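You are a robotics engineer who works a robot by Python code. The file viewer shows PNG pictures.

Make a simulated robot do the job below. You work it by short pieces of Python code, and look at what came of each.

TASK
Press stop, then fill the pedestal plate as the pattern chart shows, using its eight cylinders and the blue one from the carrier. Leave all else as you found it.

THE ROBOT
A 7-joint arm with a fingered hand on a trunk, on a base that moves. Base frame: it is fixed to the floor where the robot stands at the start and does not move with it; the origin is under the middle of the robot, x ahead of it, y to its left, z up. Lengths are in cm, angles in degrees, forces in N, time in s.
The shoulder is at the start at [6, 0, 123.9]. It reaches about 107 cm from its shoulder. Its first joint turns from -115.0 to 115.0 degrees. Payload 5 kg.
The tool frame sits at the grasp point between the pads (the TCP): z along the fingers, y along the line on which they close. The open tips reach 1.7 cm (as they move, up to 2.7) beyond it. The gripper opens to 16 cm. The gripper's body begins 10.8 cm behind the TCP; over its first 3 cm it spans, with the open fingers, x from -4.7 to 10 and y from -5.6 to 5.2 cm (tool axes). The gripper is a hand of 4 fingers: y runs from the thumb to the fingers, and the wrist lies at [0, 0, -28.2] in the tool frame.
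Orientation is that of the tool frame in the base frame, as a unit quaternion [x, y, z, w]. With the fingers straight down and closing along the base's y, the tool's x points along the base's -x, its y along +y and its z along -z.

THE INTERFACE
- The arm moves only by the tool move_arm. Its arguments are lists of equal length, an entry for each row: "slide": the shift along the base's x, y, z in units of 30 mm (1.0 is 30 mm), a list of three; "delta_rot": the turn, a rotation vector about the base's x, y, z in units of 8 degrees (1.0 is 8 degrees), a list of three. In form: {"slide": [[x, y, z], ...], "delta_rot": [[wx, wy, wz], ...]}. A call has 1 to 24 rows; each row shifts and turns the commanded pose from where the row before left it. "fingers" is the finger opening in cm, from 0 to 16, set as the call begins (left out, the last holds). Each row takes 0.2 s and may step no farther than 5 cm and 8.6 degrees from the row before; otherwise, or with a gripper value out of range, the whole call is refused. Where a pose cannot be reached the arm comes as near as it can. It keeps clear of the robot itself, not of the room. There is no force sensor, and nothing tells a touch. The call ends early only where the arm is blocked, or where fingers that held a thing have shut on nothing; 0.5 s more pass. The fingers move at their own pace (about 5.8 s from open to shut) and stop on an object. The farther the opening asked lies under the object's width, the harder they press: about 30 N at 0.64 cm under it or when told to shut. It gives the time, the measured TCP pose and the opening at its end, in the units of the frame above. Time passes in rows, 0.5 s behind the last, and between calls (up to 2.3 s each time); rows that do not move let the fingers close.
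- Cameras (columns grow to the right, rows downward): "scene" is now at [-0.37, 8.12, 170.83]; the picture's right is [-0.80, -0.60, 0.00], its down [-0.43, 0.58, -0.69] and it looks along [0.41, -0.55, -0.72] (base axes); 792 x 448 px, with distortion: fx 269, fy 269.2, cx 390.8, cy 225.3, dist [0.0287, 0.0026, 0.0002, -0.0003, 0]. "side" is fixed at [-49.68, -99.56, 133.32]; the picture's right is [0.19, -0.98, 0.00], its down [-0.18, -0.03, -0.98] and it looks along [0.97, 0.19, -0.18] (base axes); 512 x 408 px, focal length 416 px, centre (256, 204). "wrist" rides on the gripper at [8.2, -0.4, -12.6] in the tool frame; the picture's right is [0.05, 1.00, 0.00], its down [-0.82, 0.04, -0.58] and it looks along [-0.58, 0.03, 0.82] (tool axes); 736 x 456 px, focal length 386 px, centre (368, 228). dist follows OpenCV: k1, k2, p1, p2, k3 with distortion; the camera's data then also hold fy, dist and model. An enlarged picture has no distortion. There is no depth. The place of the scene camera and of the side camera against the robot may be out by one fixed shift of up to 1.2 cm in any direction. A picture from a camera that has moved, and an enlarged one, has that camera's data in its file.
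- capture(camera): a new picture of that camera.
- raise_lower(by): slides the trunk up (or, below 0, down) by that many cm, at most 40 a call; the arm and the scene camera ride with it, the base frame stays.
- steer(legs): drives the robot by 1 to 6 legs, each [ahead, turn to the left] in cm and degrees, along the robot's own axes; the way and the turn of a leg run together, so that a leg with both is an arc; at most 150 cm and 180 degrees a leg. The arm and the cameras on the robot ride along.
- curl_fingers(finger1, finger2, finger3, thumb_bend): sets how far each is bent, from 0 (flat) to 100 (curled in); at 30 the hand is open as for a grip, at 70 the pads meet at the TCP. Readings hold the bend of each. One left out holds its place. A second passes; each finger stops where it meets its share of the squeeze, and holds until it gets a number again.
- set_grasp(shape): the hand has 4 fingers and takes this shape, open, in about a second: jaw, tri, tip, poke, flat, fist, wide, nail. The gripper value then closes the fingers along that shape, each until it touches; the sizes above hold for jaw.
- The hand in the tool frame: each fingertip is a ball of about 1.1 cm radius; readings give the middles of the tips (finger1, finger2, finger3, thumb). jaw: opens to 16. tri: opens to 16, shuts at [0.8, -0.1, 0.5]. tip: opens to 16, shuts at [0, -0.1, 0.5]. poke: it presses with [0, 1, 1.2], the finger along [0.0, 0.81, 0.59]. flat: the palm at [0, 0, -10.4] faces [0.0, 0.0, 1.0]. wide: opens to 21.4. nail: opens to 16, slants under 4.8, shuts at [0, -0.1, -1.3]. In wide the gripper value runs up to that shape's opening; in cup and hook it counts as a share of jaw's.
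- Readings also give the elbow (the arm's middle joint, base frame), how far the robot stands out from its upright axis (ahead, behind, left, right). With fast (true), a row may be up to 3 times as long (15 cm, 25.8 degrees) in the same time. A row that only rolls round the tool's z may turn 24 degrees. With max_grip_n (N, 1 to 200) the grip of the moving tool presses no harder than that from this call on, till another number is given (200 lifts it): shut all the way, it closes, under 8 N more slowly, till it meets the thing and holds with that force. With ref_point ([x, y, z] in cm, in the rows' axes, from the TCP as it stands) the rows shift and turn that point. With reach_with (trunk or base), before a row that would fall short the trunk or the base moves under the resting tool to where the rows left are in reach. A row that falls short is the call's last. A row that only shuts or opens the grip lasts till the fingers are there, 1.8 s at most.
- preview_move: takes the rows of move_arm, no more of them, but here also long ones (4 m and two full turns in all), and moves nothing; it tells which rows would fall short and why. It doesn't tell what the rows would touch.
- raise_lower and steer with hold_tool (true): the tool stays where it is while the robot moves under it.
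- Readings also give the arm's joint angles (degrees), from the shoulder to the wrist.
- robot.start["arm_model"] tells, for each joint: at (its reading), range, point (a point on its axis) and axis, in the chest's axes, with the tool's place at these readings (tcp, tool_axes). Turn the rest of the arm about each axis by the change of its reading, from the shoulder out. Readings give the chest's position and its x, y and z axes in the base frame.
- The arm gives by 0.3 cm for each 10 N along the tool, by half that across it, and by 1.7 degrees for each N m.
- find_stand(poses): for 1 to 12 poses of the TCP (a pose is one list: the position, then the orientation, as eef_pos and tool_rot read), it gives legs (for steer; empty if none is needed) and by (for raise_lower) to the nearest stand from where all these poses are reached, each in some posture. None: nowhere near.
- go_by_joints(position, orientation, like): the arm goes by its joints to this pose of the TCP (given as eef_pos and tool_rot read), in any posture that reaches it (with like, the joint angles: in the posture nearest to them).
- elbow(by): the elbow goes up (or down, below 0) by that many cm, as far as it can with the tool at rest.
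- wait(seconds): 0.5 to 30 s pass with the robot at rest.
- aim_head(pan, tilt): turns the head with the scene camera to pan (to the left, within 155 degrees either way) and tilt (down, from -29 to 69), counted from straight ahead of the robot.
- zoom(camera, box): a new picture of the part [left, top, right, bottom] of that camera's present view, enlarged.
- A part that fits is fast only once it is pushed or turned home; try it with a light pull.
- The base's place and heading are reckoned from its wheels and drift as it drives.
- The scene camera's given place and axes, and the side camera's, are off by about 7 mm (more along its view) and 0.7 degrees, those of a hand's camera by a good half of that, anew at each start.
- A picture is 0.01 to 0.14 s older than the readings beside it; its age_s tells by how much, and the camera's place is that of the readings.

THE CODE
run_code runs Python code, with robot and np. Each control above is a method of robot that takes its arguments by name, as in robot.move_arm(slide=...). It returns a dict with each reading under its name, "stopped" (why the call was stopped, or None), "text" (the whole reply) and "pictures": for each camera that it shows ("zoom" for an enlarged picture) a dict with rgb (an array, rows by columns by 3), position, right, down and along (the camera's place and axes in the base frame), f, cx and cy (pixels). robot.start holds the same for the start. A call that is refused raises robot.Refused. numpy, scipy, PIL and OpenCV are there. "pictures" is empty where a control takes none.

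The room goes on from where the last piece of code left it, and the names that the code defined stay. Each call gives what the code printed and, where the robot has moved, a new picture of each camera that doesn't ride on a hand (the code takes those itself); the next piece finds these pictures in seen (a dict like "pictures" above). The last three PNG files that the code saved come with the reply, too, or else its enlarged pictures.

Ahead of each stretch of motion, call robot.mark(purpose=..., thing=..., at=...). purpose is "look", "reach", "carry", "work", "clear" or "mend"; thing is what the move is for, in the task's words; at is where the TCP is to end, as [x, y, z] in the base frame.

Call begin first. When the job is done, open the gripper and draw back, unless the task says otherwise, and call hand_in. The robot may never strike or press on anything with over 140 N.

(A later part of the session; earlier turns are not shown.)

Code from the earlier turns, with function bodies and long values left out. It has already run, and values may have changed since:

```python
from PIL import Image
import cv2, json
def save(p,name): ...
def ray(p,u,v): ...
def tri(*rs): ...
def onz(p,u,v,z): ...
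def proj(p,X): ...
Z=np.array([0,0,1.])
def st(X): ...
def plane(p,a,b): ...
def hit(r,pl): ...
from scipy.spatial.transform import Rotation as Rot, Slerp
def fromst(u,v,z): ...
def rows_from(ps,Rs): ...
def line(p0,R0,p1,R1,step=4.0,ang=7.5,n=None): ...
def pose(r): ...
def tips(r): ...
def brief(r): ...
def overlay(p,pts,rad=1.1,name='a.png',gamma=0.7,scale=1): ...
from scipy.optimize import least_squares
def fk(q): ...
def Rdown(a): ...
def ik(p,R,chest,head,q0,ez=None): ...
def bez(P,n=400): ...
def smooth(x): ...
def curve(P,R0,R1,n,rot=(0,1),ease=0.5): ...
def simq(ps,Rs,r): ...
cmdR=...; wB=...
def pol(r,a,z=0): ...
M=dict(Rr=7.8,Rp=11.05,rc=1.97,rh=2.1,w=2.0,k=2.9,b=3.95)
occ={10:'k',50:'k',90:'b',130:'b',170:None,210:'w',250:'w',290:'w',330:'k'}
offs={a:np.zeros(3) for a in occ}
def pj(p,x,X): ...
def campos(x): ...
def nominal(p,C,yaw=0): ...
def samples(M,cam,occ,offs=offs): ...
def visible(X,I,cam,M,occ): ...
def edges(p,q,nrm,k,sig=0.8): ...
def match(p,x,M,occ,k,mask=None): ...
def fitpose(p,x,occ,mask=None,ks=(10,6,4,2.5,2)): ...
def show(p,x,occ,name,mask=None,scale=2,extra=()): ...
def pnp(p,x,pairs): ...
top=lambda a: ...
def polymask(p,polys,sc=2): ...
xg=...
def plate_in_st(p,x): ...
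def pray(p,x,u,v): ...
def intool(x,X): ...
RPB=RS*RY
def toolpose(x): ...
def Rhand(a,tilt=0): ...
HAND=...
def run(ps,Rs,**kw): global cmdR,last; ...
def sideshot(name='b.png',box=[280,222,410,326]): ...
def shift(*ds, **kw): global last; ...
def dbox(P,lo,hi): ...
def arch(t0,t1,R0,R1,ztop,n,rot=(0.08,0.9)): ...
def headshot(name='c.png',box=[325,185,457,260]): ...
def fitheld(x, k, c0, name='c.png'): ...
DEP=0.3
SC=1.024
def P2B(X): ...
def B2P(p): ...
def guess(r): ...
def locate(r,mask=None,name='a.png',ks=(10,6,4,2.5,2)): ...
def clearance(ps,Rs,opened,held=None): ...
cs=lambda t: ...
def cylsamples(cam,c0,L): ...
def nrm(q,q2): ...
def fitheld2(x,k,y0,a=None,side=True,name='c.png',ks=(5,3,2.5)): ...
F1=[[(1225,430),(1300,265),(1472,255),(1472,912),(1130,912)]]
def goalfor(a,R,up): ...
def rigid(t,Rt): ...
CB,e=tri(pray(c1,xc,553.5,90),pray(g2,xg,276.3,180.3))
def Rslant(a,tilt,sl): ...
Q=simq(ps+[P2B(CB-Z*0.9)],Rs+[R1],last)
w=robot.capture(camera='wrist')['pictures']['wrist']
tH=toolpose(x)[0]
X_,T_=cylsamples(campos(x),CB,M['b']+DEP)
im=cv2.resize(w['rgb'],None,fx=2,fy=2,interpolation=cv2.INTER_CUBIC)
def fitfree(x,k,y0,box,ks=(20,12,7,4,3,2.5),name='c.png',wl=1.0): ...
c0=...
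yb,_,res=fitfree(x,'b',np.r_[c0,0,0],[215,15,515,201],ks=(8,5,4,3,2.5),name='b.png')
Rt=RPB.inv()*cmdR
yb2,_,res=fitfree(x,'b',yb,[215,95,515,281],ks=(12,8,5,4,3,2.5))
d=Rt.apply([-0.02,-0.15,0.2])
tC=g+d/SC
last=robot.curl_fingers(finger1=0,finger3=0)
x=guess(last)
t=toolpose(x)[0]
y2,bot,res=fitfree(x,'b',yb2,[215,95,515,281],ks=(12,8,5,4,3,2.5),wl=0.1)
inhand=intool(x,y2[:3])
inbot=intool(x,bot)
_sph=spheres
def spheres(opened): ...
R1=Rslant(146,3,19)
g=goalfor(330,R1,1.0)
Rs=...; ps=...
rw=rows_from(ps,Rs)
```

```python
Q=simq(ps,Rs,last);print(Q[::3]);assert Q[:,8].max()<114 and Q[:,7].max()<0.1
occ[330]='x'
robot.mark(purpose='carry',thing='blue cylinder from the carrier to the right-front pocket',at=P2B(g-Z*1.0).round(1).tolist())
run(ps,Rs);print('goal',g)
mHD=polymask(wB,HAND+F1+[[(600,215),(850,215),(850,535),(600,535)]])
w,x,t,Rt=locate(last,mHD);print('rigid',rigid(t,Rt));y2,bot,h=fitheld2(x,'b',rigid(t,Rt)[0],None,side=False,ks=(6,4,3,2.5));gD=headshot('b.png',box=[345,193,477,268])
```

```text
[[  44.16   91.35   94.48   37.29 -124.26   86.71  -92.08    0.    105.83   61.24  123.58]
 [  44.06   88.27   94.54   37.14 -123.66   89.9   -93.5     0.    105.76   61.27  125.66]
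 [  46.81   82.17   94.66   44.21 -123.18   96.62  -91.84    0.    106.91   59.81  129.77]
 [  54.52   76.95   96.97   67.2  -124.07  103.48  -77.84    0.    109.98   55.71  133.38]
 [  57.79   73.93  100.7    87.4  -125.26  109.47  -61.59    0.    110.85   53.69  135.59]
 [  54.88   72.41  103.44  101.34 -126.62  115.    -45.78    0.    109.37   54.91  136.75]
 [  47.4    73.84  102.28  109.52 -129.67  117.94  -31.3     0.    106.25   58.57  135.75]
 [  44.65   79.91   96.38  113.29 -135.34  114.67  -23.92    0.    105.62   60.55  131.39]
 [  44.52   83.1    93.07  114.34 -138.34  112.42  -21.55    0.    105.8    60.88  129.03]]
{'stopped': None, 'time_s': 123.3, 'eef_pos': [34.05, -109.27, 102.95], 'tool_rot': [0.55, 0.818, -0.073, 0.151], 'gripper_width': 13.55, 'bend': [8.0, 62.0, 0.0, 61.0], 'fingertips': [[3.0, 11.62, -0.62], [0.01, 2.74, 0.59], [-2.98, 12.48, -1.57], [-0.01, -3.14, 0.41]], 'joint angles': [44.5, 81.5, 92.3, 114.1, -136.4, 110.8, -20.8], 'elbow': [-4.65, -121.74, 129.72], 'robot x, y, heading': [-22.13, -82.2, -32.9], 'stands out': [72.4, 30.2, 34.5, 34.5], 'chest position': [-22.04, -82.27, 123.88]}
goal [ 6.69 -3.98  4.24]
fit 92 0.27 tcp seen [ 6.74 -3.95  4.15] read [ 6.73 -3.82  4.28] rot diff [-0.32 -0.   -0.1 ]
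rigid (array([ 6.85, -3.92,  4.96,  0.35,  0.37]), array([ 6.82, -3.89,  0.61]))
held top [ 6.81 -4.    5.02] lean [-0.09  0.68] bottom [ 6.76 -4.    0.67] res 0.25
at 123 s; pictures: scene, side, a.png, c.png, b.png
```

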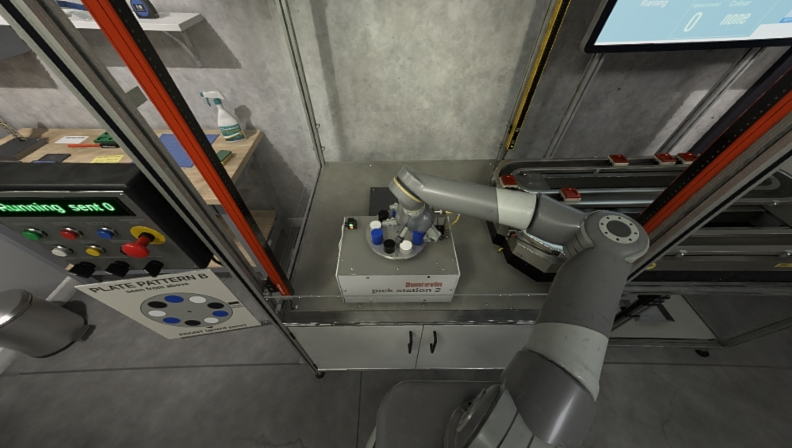

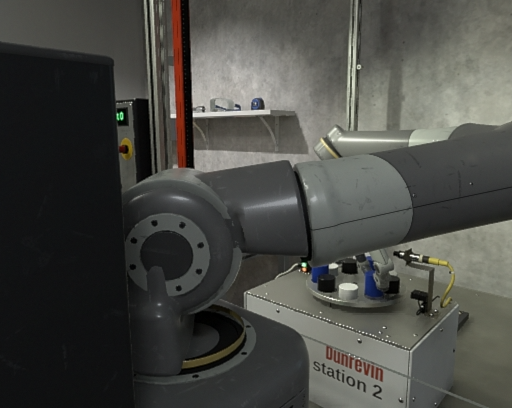

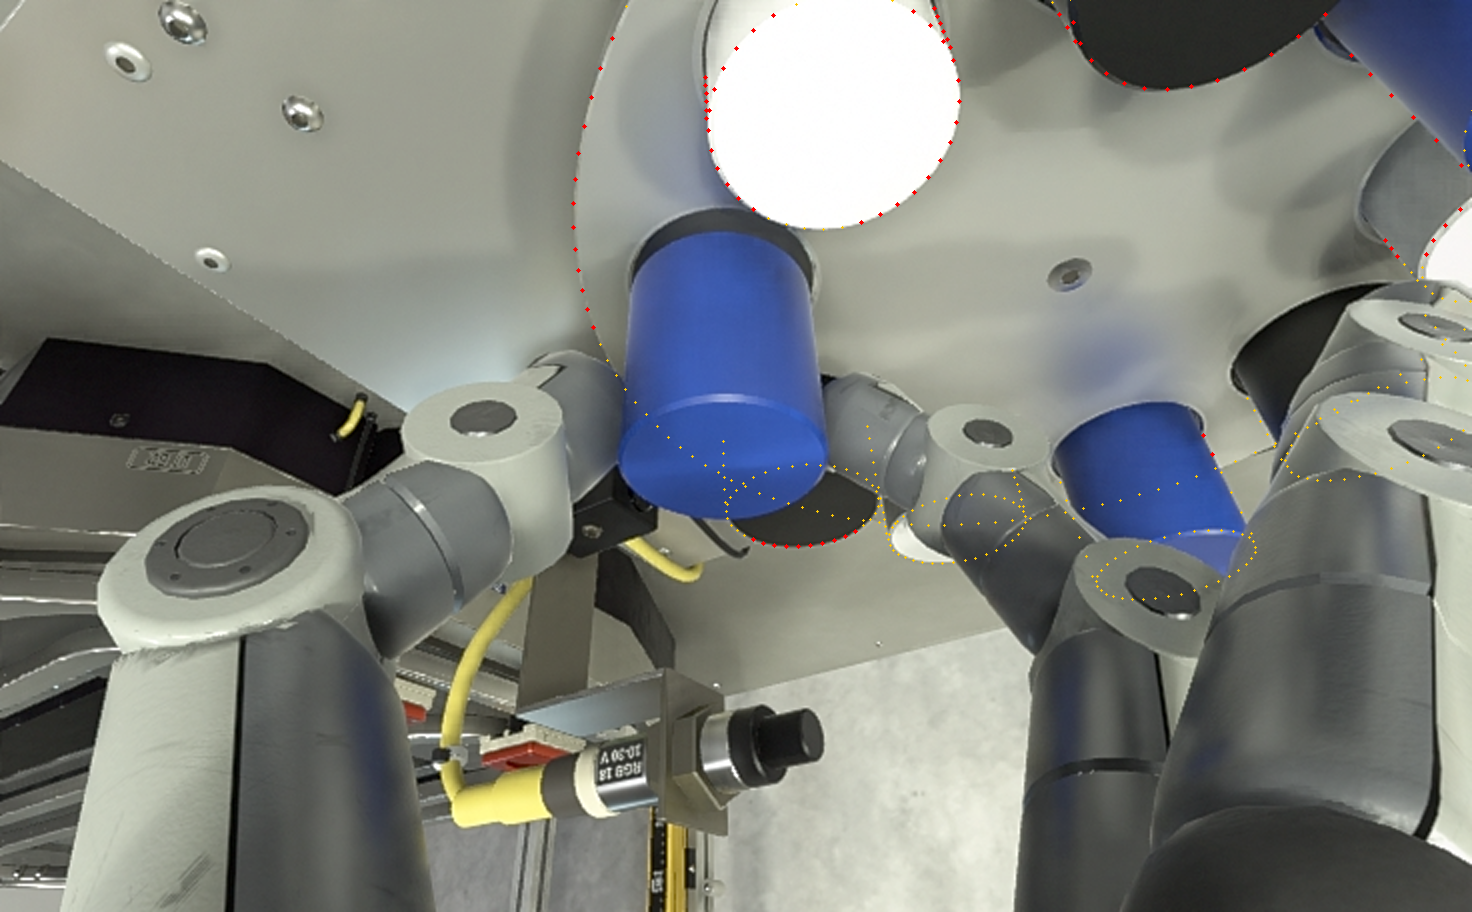

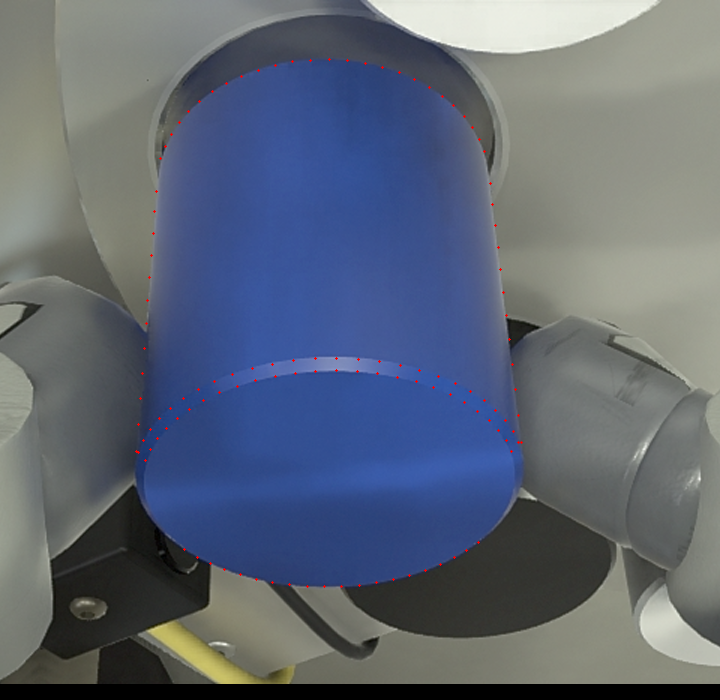

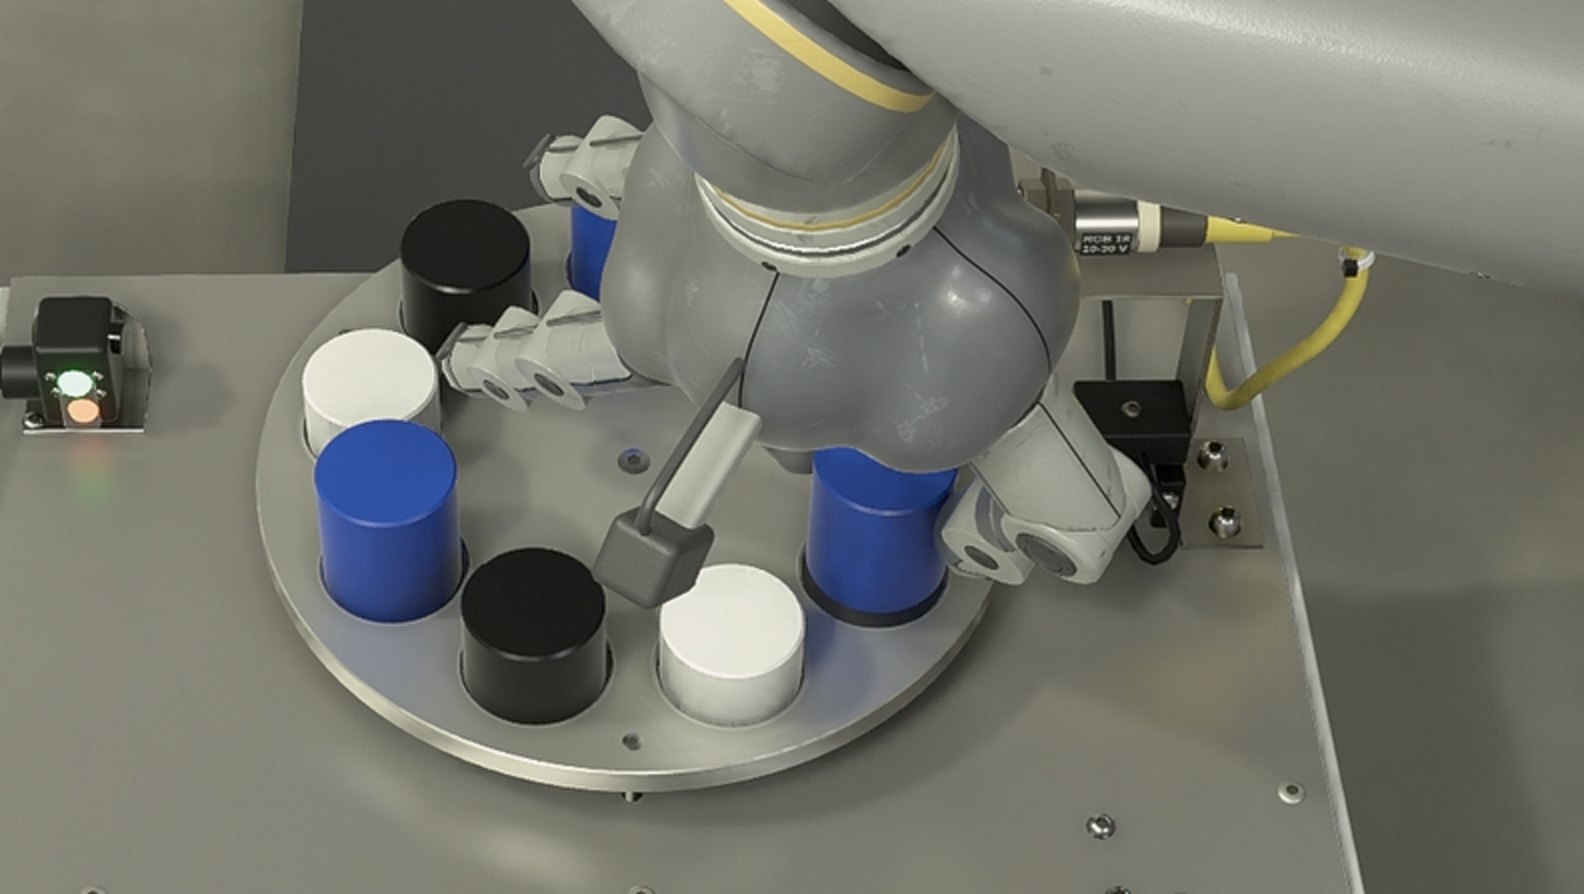

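```python
y2,bot,h=fitheld2(x,'b',y2,330,side=True,ks=(4,3,2.5))
inhand=intool(x,y2[:3]);inbot=intool(x,bot)
e_=pol(M['Rr'],330)[:2]-bot[:2]-0.5*(g-t)[:2];print(e_)
shift((e_[0],e_[1],-0.2),(0,0,-0.2),(0,0,-0.05),(0,0,0))
w,x,t,Rt=locate(last,mHD,name=None);print('rigid',rigid(t,Rt));y2,bot,h=fitheld2(x,'b',rigid(t,Rt)[0],330,side=True,ks=(4,3,2.5))
```

```text
held top [ 6.82 -3.99  5.01] lean [-0.04  0.69] bottom [ 6.76 -4.    0.66] res 0.48
pocket seen [ 6.79 -3.86] model [ 6.75 -3.9 ]
[0.01 0.11]
{'stopped': None, 'time_s': 124.1, 'eef_pos': [34.0, -109.25, 102.51], 'tool_rot': [0.551, 0.818, -0.073, 0.151], 'gripper_width': 13.55, 'bend': [8.0, 62.0, 0.0, 61.0], 'fingertips': [[3.0, 11.62, -0.62], [0.01, 2.74, 0.59], [-2.98, 12.48, -1.57], [-0.01, -3.14, 0.41]], 'joint angles': [44.5, 81.7, 92.0, 113.9, -136.6, 110.4, -20.7], 'elbow': [-4.68, -121.7, 129.56], 'robot x, y, heading': [-22.12, -82.21, -32.9], 'stands out': [72.5, 30.2, 34.5, 34.5], 'chest position': [-22.06, -82.25, 123.87]}
fit 84 0.25 tcp seen [ 6.8  -3.78  3.79] read [ 6.74 -3.87  3.85] rot diff [-0.45 -0.38 -0.04]
rigid (array([ 6.87, -3.82,  4.65, -0.17,  0.33]), array([ 6.85, -3.83,  0.31]))
held top [ 6.88 -3.81  4.64] lean [-0.18  0.34] bottom [ 6.85 -3.82  0.3 ] res 0.49
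pocket seen [ 6.75 -3.83] model [ 6.75 -3.9 ]
at 124 s; pictures: scene, side, c.png
```

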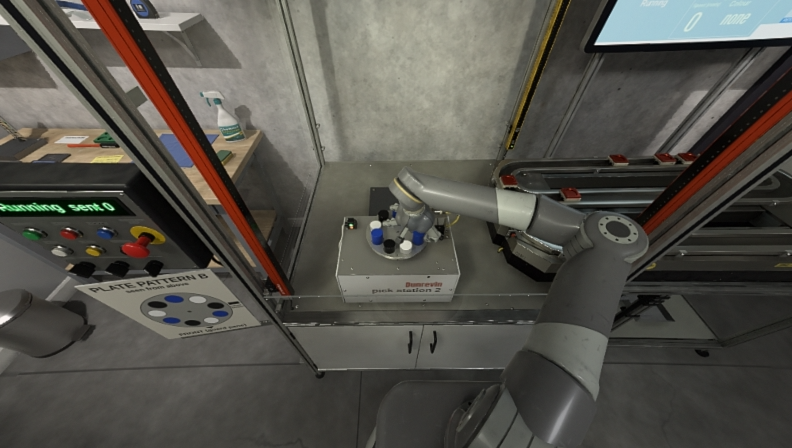

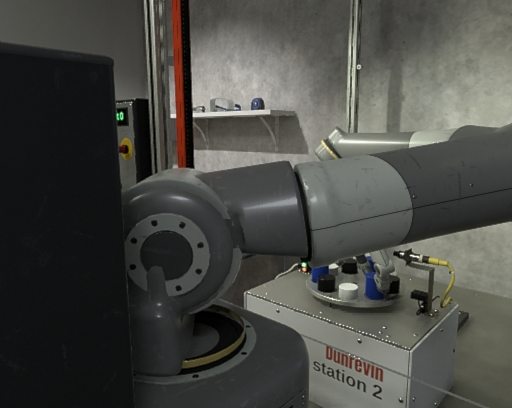

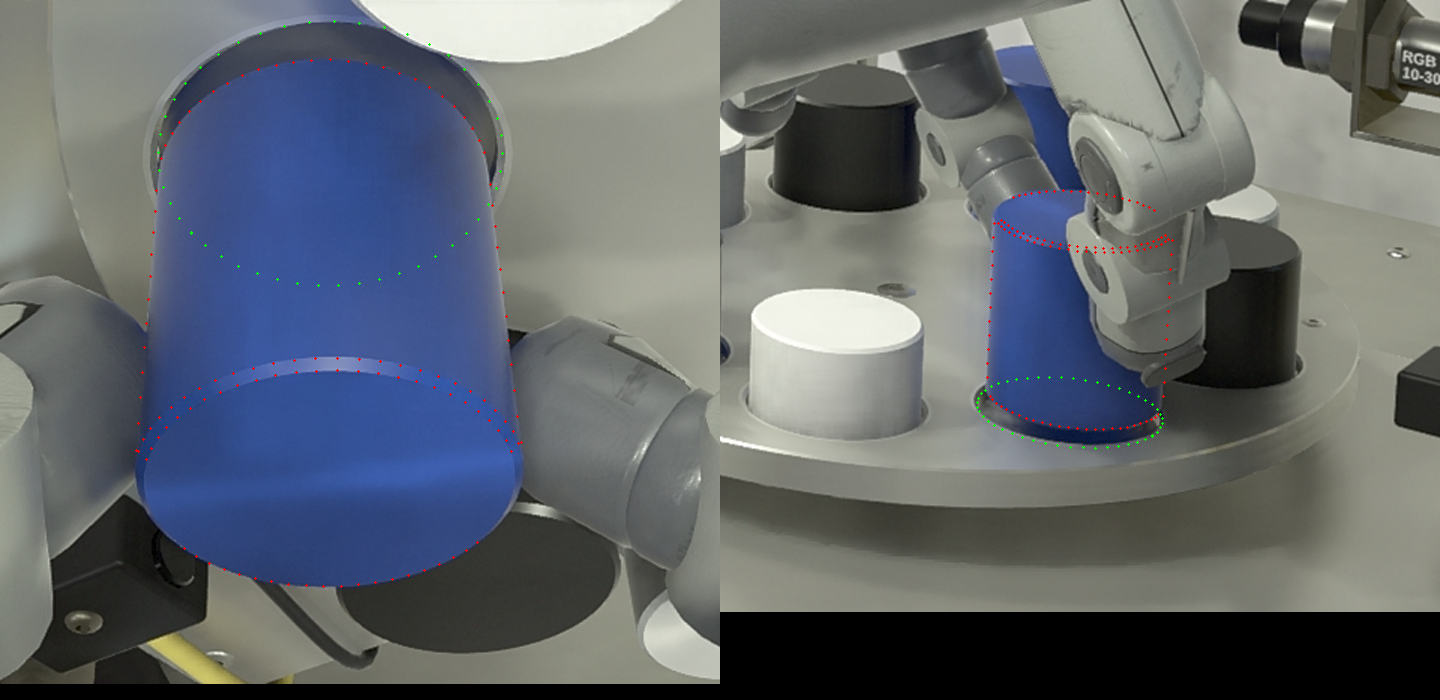

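```python
shift((-0.08,-0.06,-0.03),(0,0,0),(0,0,0))
w,x,t,Rt=locate(last,mHD,name=None);y2,bot,h=fitheld2(x,'b',rigid(t,Rt)[0],330,side=True,ks=(4,3,2.5))
e_=np.array([6.76,-3.88])-bot[:2];print(e_)
if np.linalg.norm(e_)<0.075:
    dz=(bot[2]+DEP+0.03)/5
    shift((e_[0]*.5,e_[1]*.5,-dz),*[(0,0,-dz)]*4)
    w,x,t,Rt=locate(last,mHD,name=None);print('rigid',rigid(t,Rt));y2,bot,h=fitheld2(x,'b',rigid(t,Rt)[0],330,side=True,ks=(5,3,2.5))
```

```text
{'stopped': None, 'time_s': 124.8, 'eef_pos': [34.05, -109.25, 102.41], 'tool_rot': [0.551, 0.818, -0.073, 0.151], 'gripper_width': 13.55, 'bend': [8.0, 62.0, 0.0, 61.0], 'fingertips': [[3.0, 11.62, -0.62], [0.01, 2.74, 0.59], [-2.98, 12.48, -1.57], [-0.01, -3.14, 0.41]], 'joint angles': [44.4, 81.7, 91.9, 114.1, -136.6, 110.4, -20.5], 'elbow': [-4.03, -121.63, 129.53], 'robot x, y, heading': [-22.12, -82.21, -32.9], 'stands out': [72.4, 30.2, 34.5, 34.5], 'chest position': [-22.06, -82.25, 123.87]}
fit 90 0.25 tcp seen [ 6.7  -3.88  3.76] read [ 6.72 -3.83  3.76] rot diff [-0.34 -0.26 -0.04]
held top [ 6.78 -3.92  4.61] lean [-0.04  0.47] bottom [ 6.74 -3.92  0.26] res 0.47
pocket seen [ 6.79 -3.86] model [ 6.75 -3.9 ]
[0.02 0.04]
{'stopped': None, 'time_s': 126.1, 'eef_pos': [34.1, -109.2, 101.86], 'tool_rot': [0.551, 0.818, -0.073, 0.151], 'gripper_width': 13.54, 'bend': [8.0, 62.0, 0.0, 61.0], 'fingertips': [[3.0, 11.62, -0.62], [0.01, 2.74, 0.59], [-2.98, 12.48, -1.57], [-0.01, -3.14, 0.41]], 'joint angles': [44.3, 82.1, 91.3, 114.2, -136.9, 109.9, -20.0], 'elbow': [-4.51, -122.07, 129.23], 'robot x, y, heading': [-22.12, -82.21, -32.9], 'stands out': [72.4, 30.2, 34.5, 34.5], 'chest position': [-22.07, -82.24, 123.87]}
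fit 91 0.26 tcp seen [ 6.64 -3.9   3.2 ] read [ 6.65 -3.81  3.22] rot diff [-0.25 -0.46 -0.33]
rigid (array([ 6.71, -3.95,  4.06,  0.03,  0.25]), array([ 6.69, -3.95, -0.29]))
held top [ 6.71 -3.93  4.07] lean [-0.16  0.27] bottom [ 6.69 -3.94 -0.28] res 0.47
pocket seen [ 6.82 -3.87] model [ 6.75 -3.9 ]
at 126 s; pictures: scene, side, c.png
```

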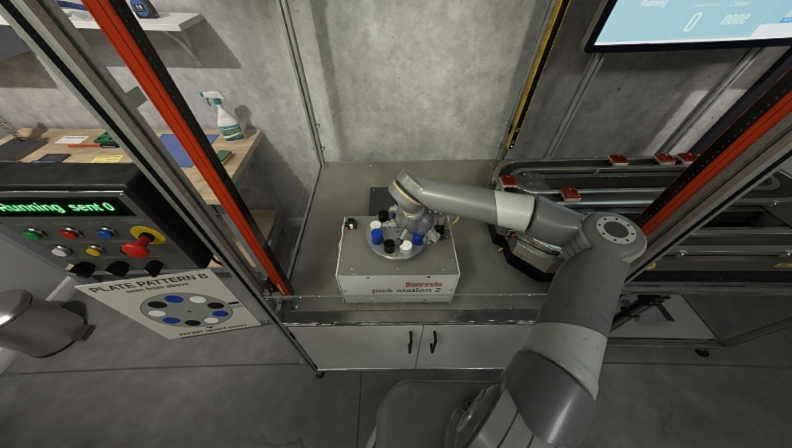

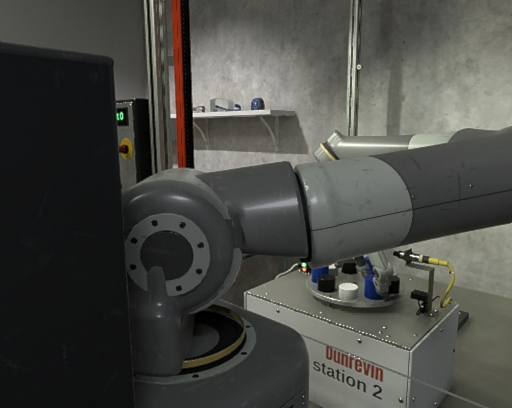

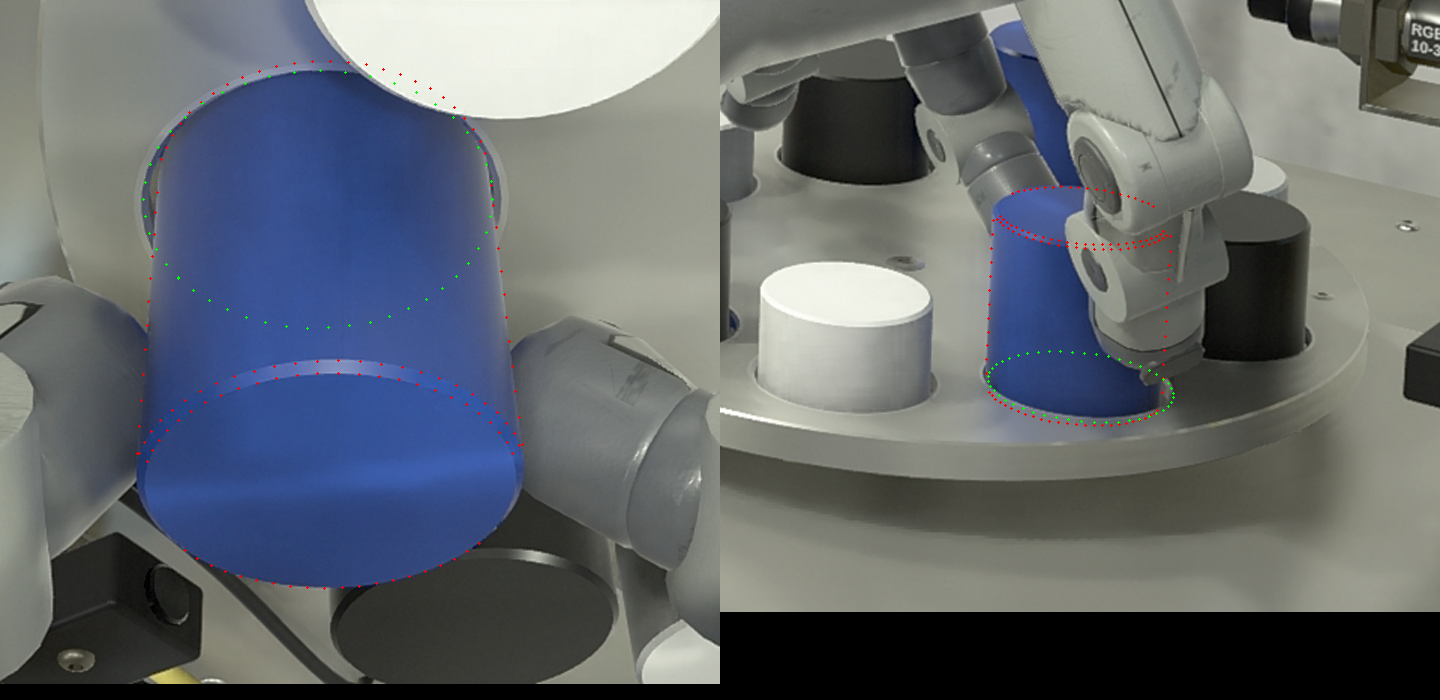

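```python
END=fromst(92,59,114)
robot.mark(purpose='clear',thing='filled pedestal plate',at=END.round(1).tolist())
shift((0,0,0),fingers=5.8)
occ[330]='b'
w,x,t,Rt=locate(last,mHD,name=None);y2,bot,h=fitheld2(x,'b',y2,None,side=True,ks=(5,3,2.5))
assert y2[2]<4.15 and np.abs(y2[3:]).max()<2
R1=Rdown(180)
ps,Rs=curve([P2B(t),P2B(np.r_[t[:2],12]),P2B(np.r_[t[:2]-[0,1],16]),END],cmdR,R1,16,rot=(0.25,1.0),ease=0.8)
cl=clearance(ps,Rs,True);print(cl);Q=simq(ps,Rs,last);print(Q[::2]);assert min(cl.values())>0.45 and Q[:,7].max()<0.1
assert np.hypot(Q[:,8]-123,Q[:,9]-65).min()>15
run(ps,Rs,fingers=12)
gF=robot.zoom(camera='scene',box=[335,193,467,268])['pictures']['zoom']
for a_ in offs: offs[a_][:]=0
xf,n_,e_=fitpose(gF,xg,occ,ks=(6,4,2.5,2));print(n_,e_,plate_in_st(gF,xf));show(gF,xf,occ,'a.png')
b=robot.zoom(camera='scene',box=[460,120,700,310])['pictures']['zoom'];save(b,'b.png')
c=robot.zoom(camera='scene',box=[0,170,300,340])['pictures']['zoom'];save(c,'c.png')
```

```text
{'stopped': None, 'time_s': 127.4, 'eef_pos': [34.07, -109.21, 101.72], 'tool_rot': [0.551, 0.818, -0.073, 0.151], 'gripper_width': 5.81, 'bend': [2.0, 56.0, 1.0, 55.0], 'fingertips': [[3.06, 12.38, -1.42], [0.04, 3.94, 0.65], [-2.98, 12.48, -1.57], [-0.01, -4.1, 0.35]], 'joint angles': [44.3, 82.2, 91.2, 114.2, -136.9, 109.9, -20.0], 'elbow': [-4.51, -122.07, 129.23], 'robot x, y, heading': [-22.13, -82.2, -32.9], 'stands out': [72.4, 30.2, 34.5, 34.5], 'chest position': [-22.07, -82.24, 123.87]}
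fit 94 0.28 tcp seen [ 6.67 -3.91  3.06] read [ 6.67 -3.83  3.08] rot diff [-0.13 -0.27 -0.32]
held top [ 6.71 -3.95  4.07] lean [-0.22  0.14] bottom [ 6.7  -3.97 -0.28] res 0.49
{10: 1.98, 50: 4.67, 90: 1.41, 130: 2.23, 170: 0.95, 210: 1.03, 250: 3.29, 290: 2.77, 330: 0.59, 'left': 8.98, 'sensor': 3.96}
[[  44.3    82.35   91.3   114.15 -137.02  109.78  -19.76    0.    105.71   60.83  129.13]
 [  44.45   80.43   93.37  113.72 -135.16  111.19  -21.16    0.    105.64   60.6   130.55]
 [  45.88   76.82   97.56  113.98 -131.67  114.01  -23.66    0.    105.99   59.59  133.22]
 [  52.74   74.62  103.61  119.01 -126.18  116.45  -29.7     0.    108.89   56.1   135.05]
 [  62.65   75.19  109.4   125.39 -119.25  117.77  -41.      0.    112.89   50.91  135.04]
 [  72.83   76.58  114.    130.89 -112.93  119.39  -53.65    0.    116.15   44.98  134.43]
 [  82.23   77.75  117.1   134.84 -107.9   121.31  -66.54    0.    118.17   39.07  133.85]
 [  89.64   78.31  118.77  137.24 -104.7   123.08  -77.43    0.    118.99   34.21  133.59]
 [  93.58   78.42  119.38  138.29 -103.31  124.07  -83.44    0.    119.14   31.61  133.55]]
{'stopped': None, 'time_s': 131.1, 'eef_pos': [1.29, -109.44, 114.26], 'tool_rot': [0.277, 0.961, 0.001, 0.0], 'gripper_width': 11.69, 'bend': [1.0, 40.0, 1.0, 41.0], 'fingertips': [[3.07, 12.44, -1.55], [-0.03, 7.0, 0.61], [-2.97, 12.41, -1.52], [-0.08, -7.18, 0.38]], 'joint angles': [94.2, 77.8, 119.6, 138.0, -102.5, 123.7, -83.8], 'elbow': [-36.27, -117.52, 133.87], 'robot x, y, heading': [-22.12, -82.21, -32.9], 'stands out': [40.4, 30.2, 34.5, 45.9], 'chest position': [-21.86, -82.29, 123.78]}
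519 0.2714877656502084 (array([68.61, 88.98, 99.67]), array([ 0.19, -0.55, -1.71]))
at 131 s; pictures: scene, side, a.png, b.png, c.png
```

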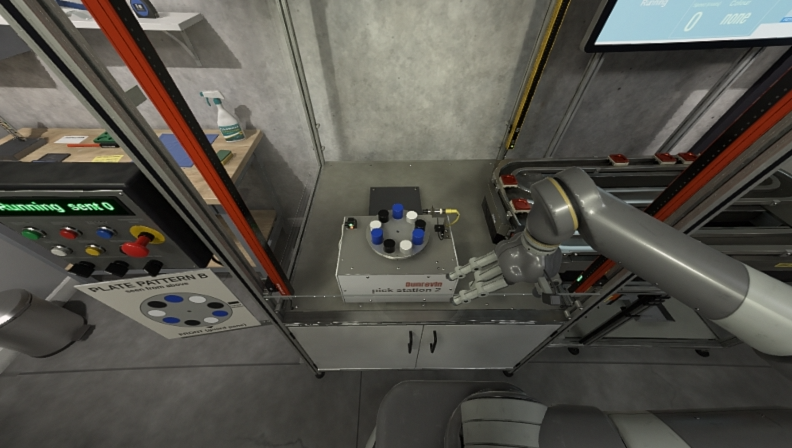

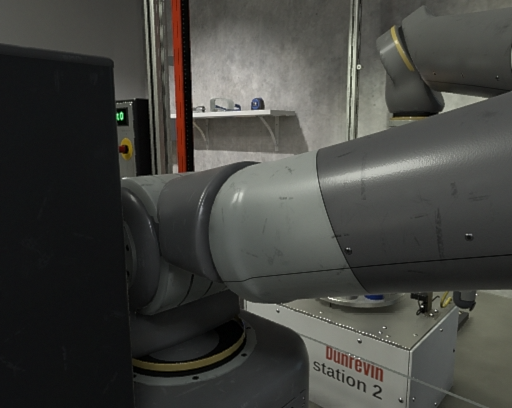

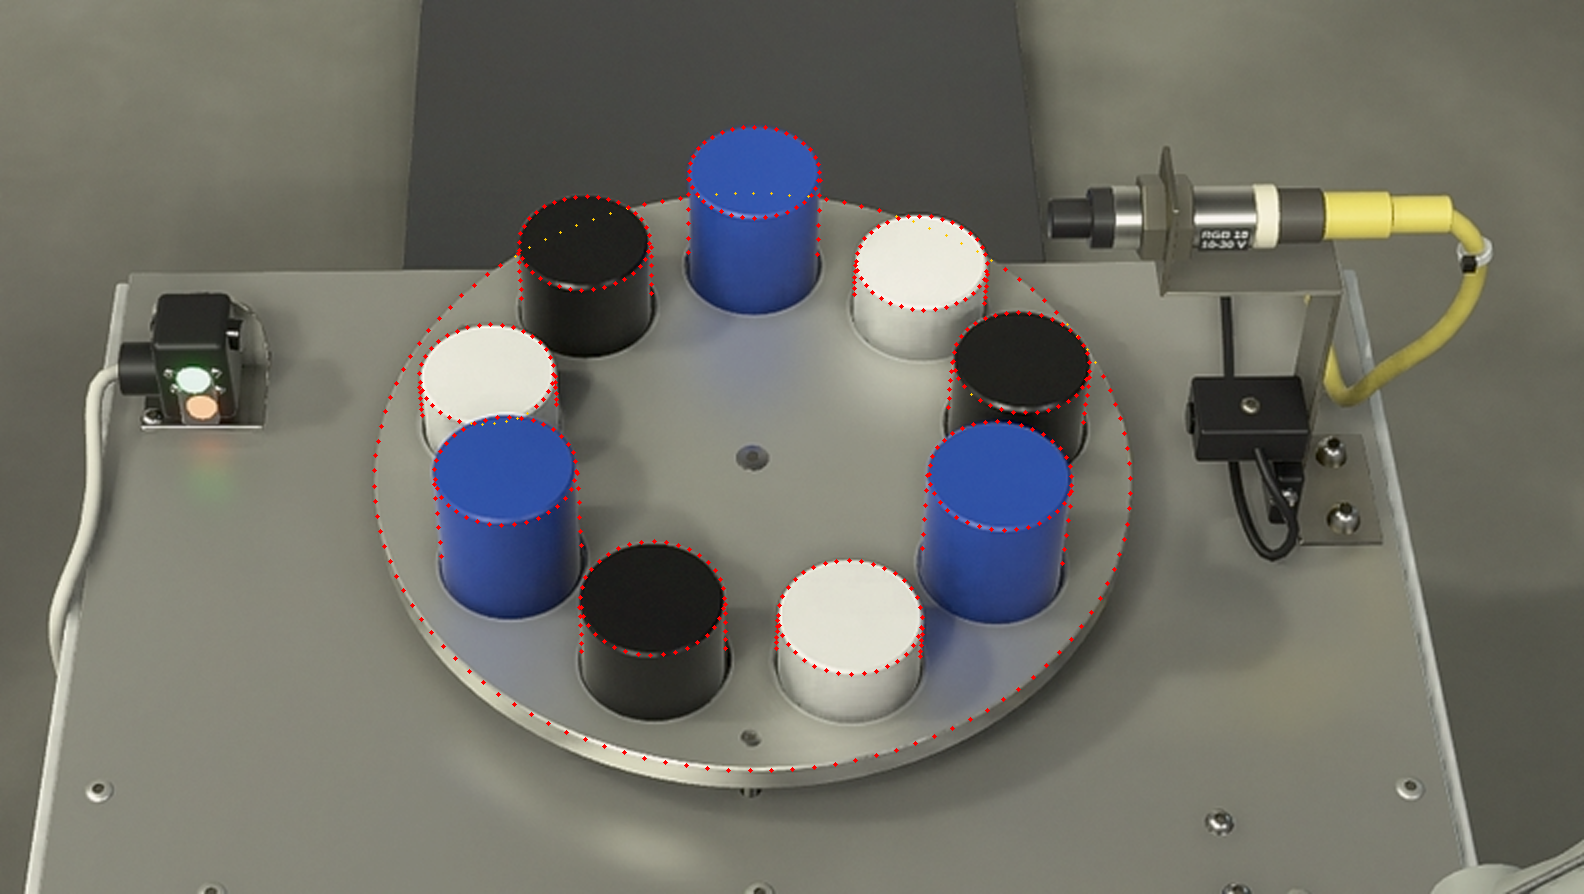

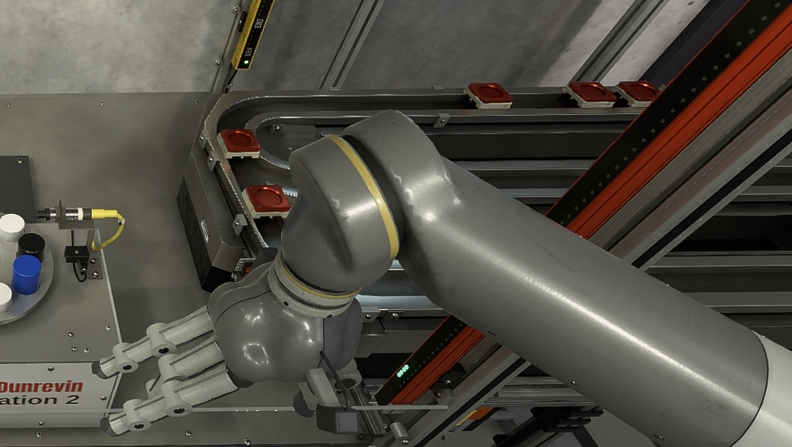

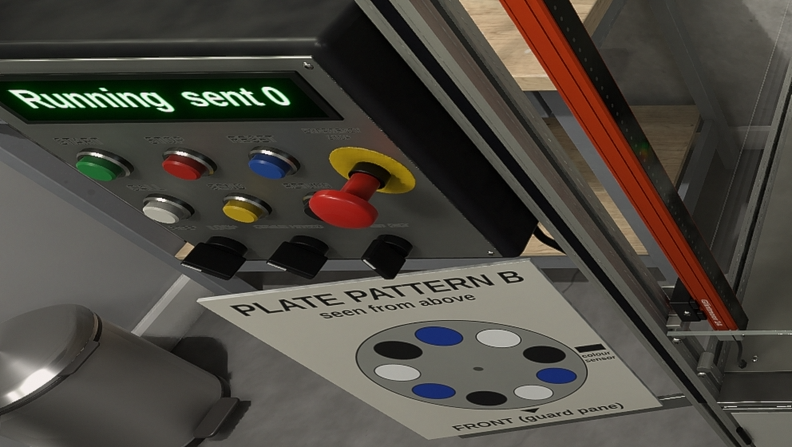

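Request:
hand_in()

```text
Handed in.
```

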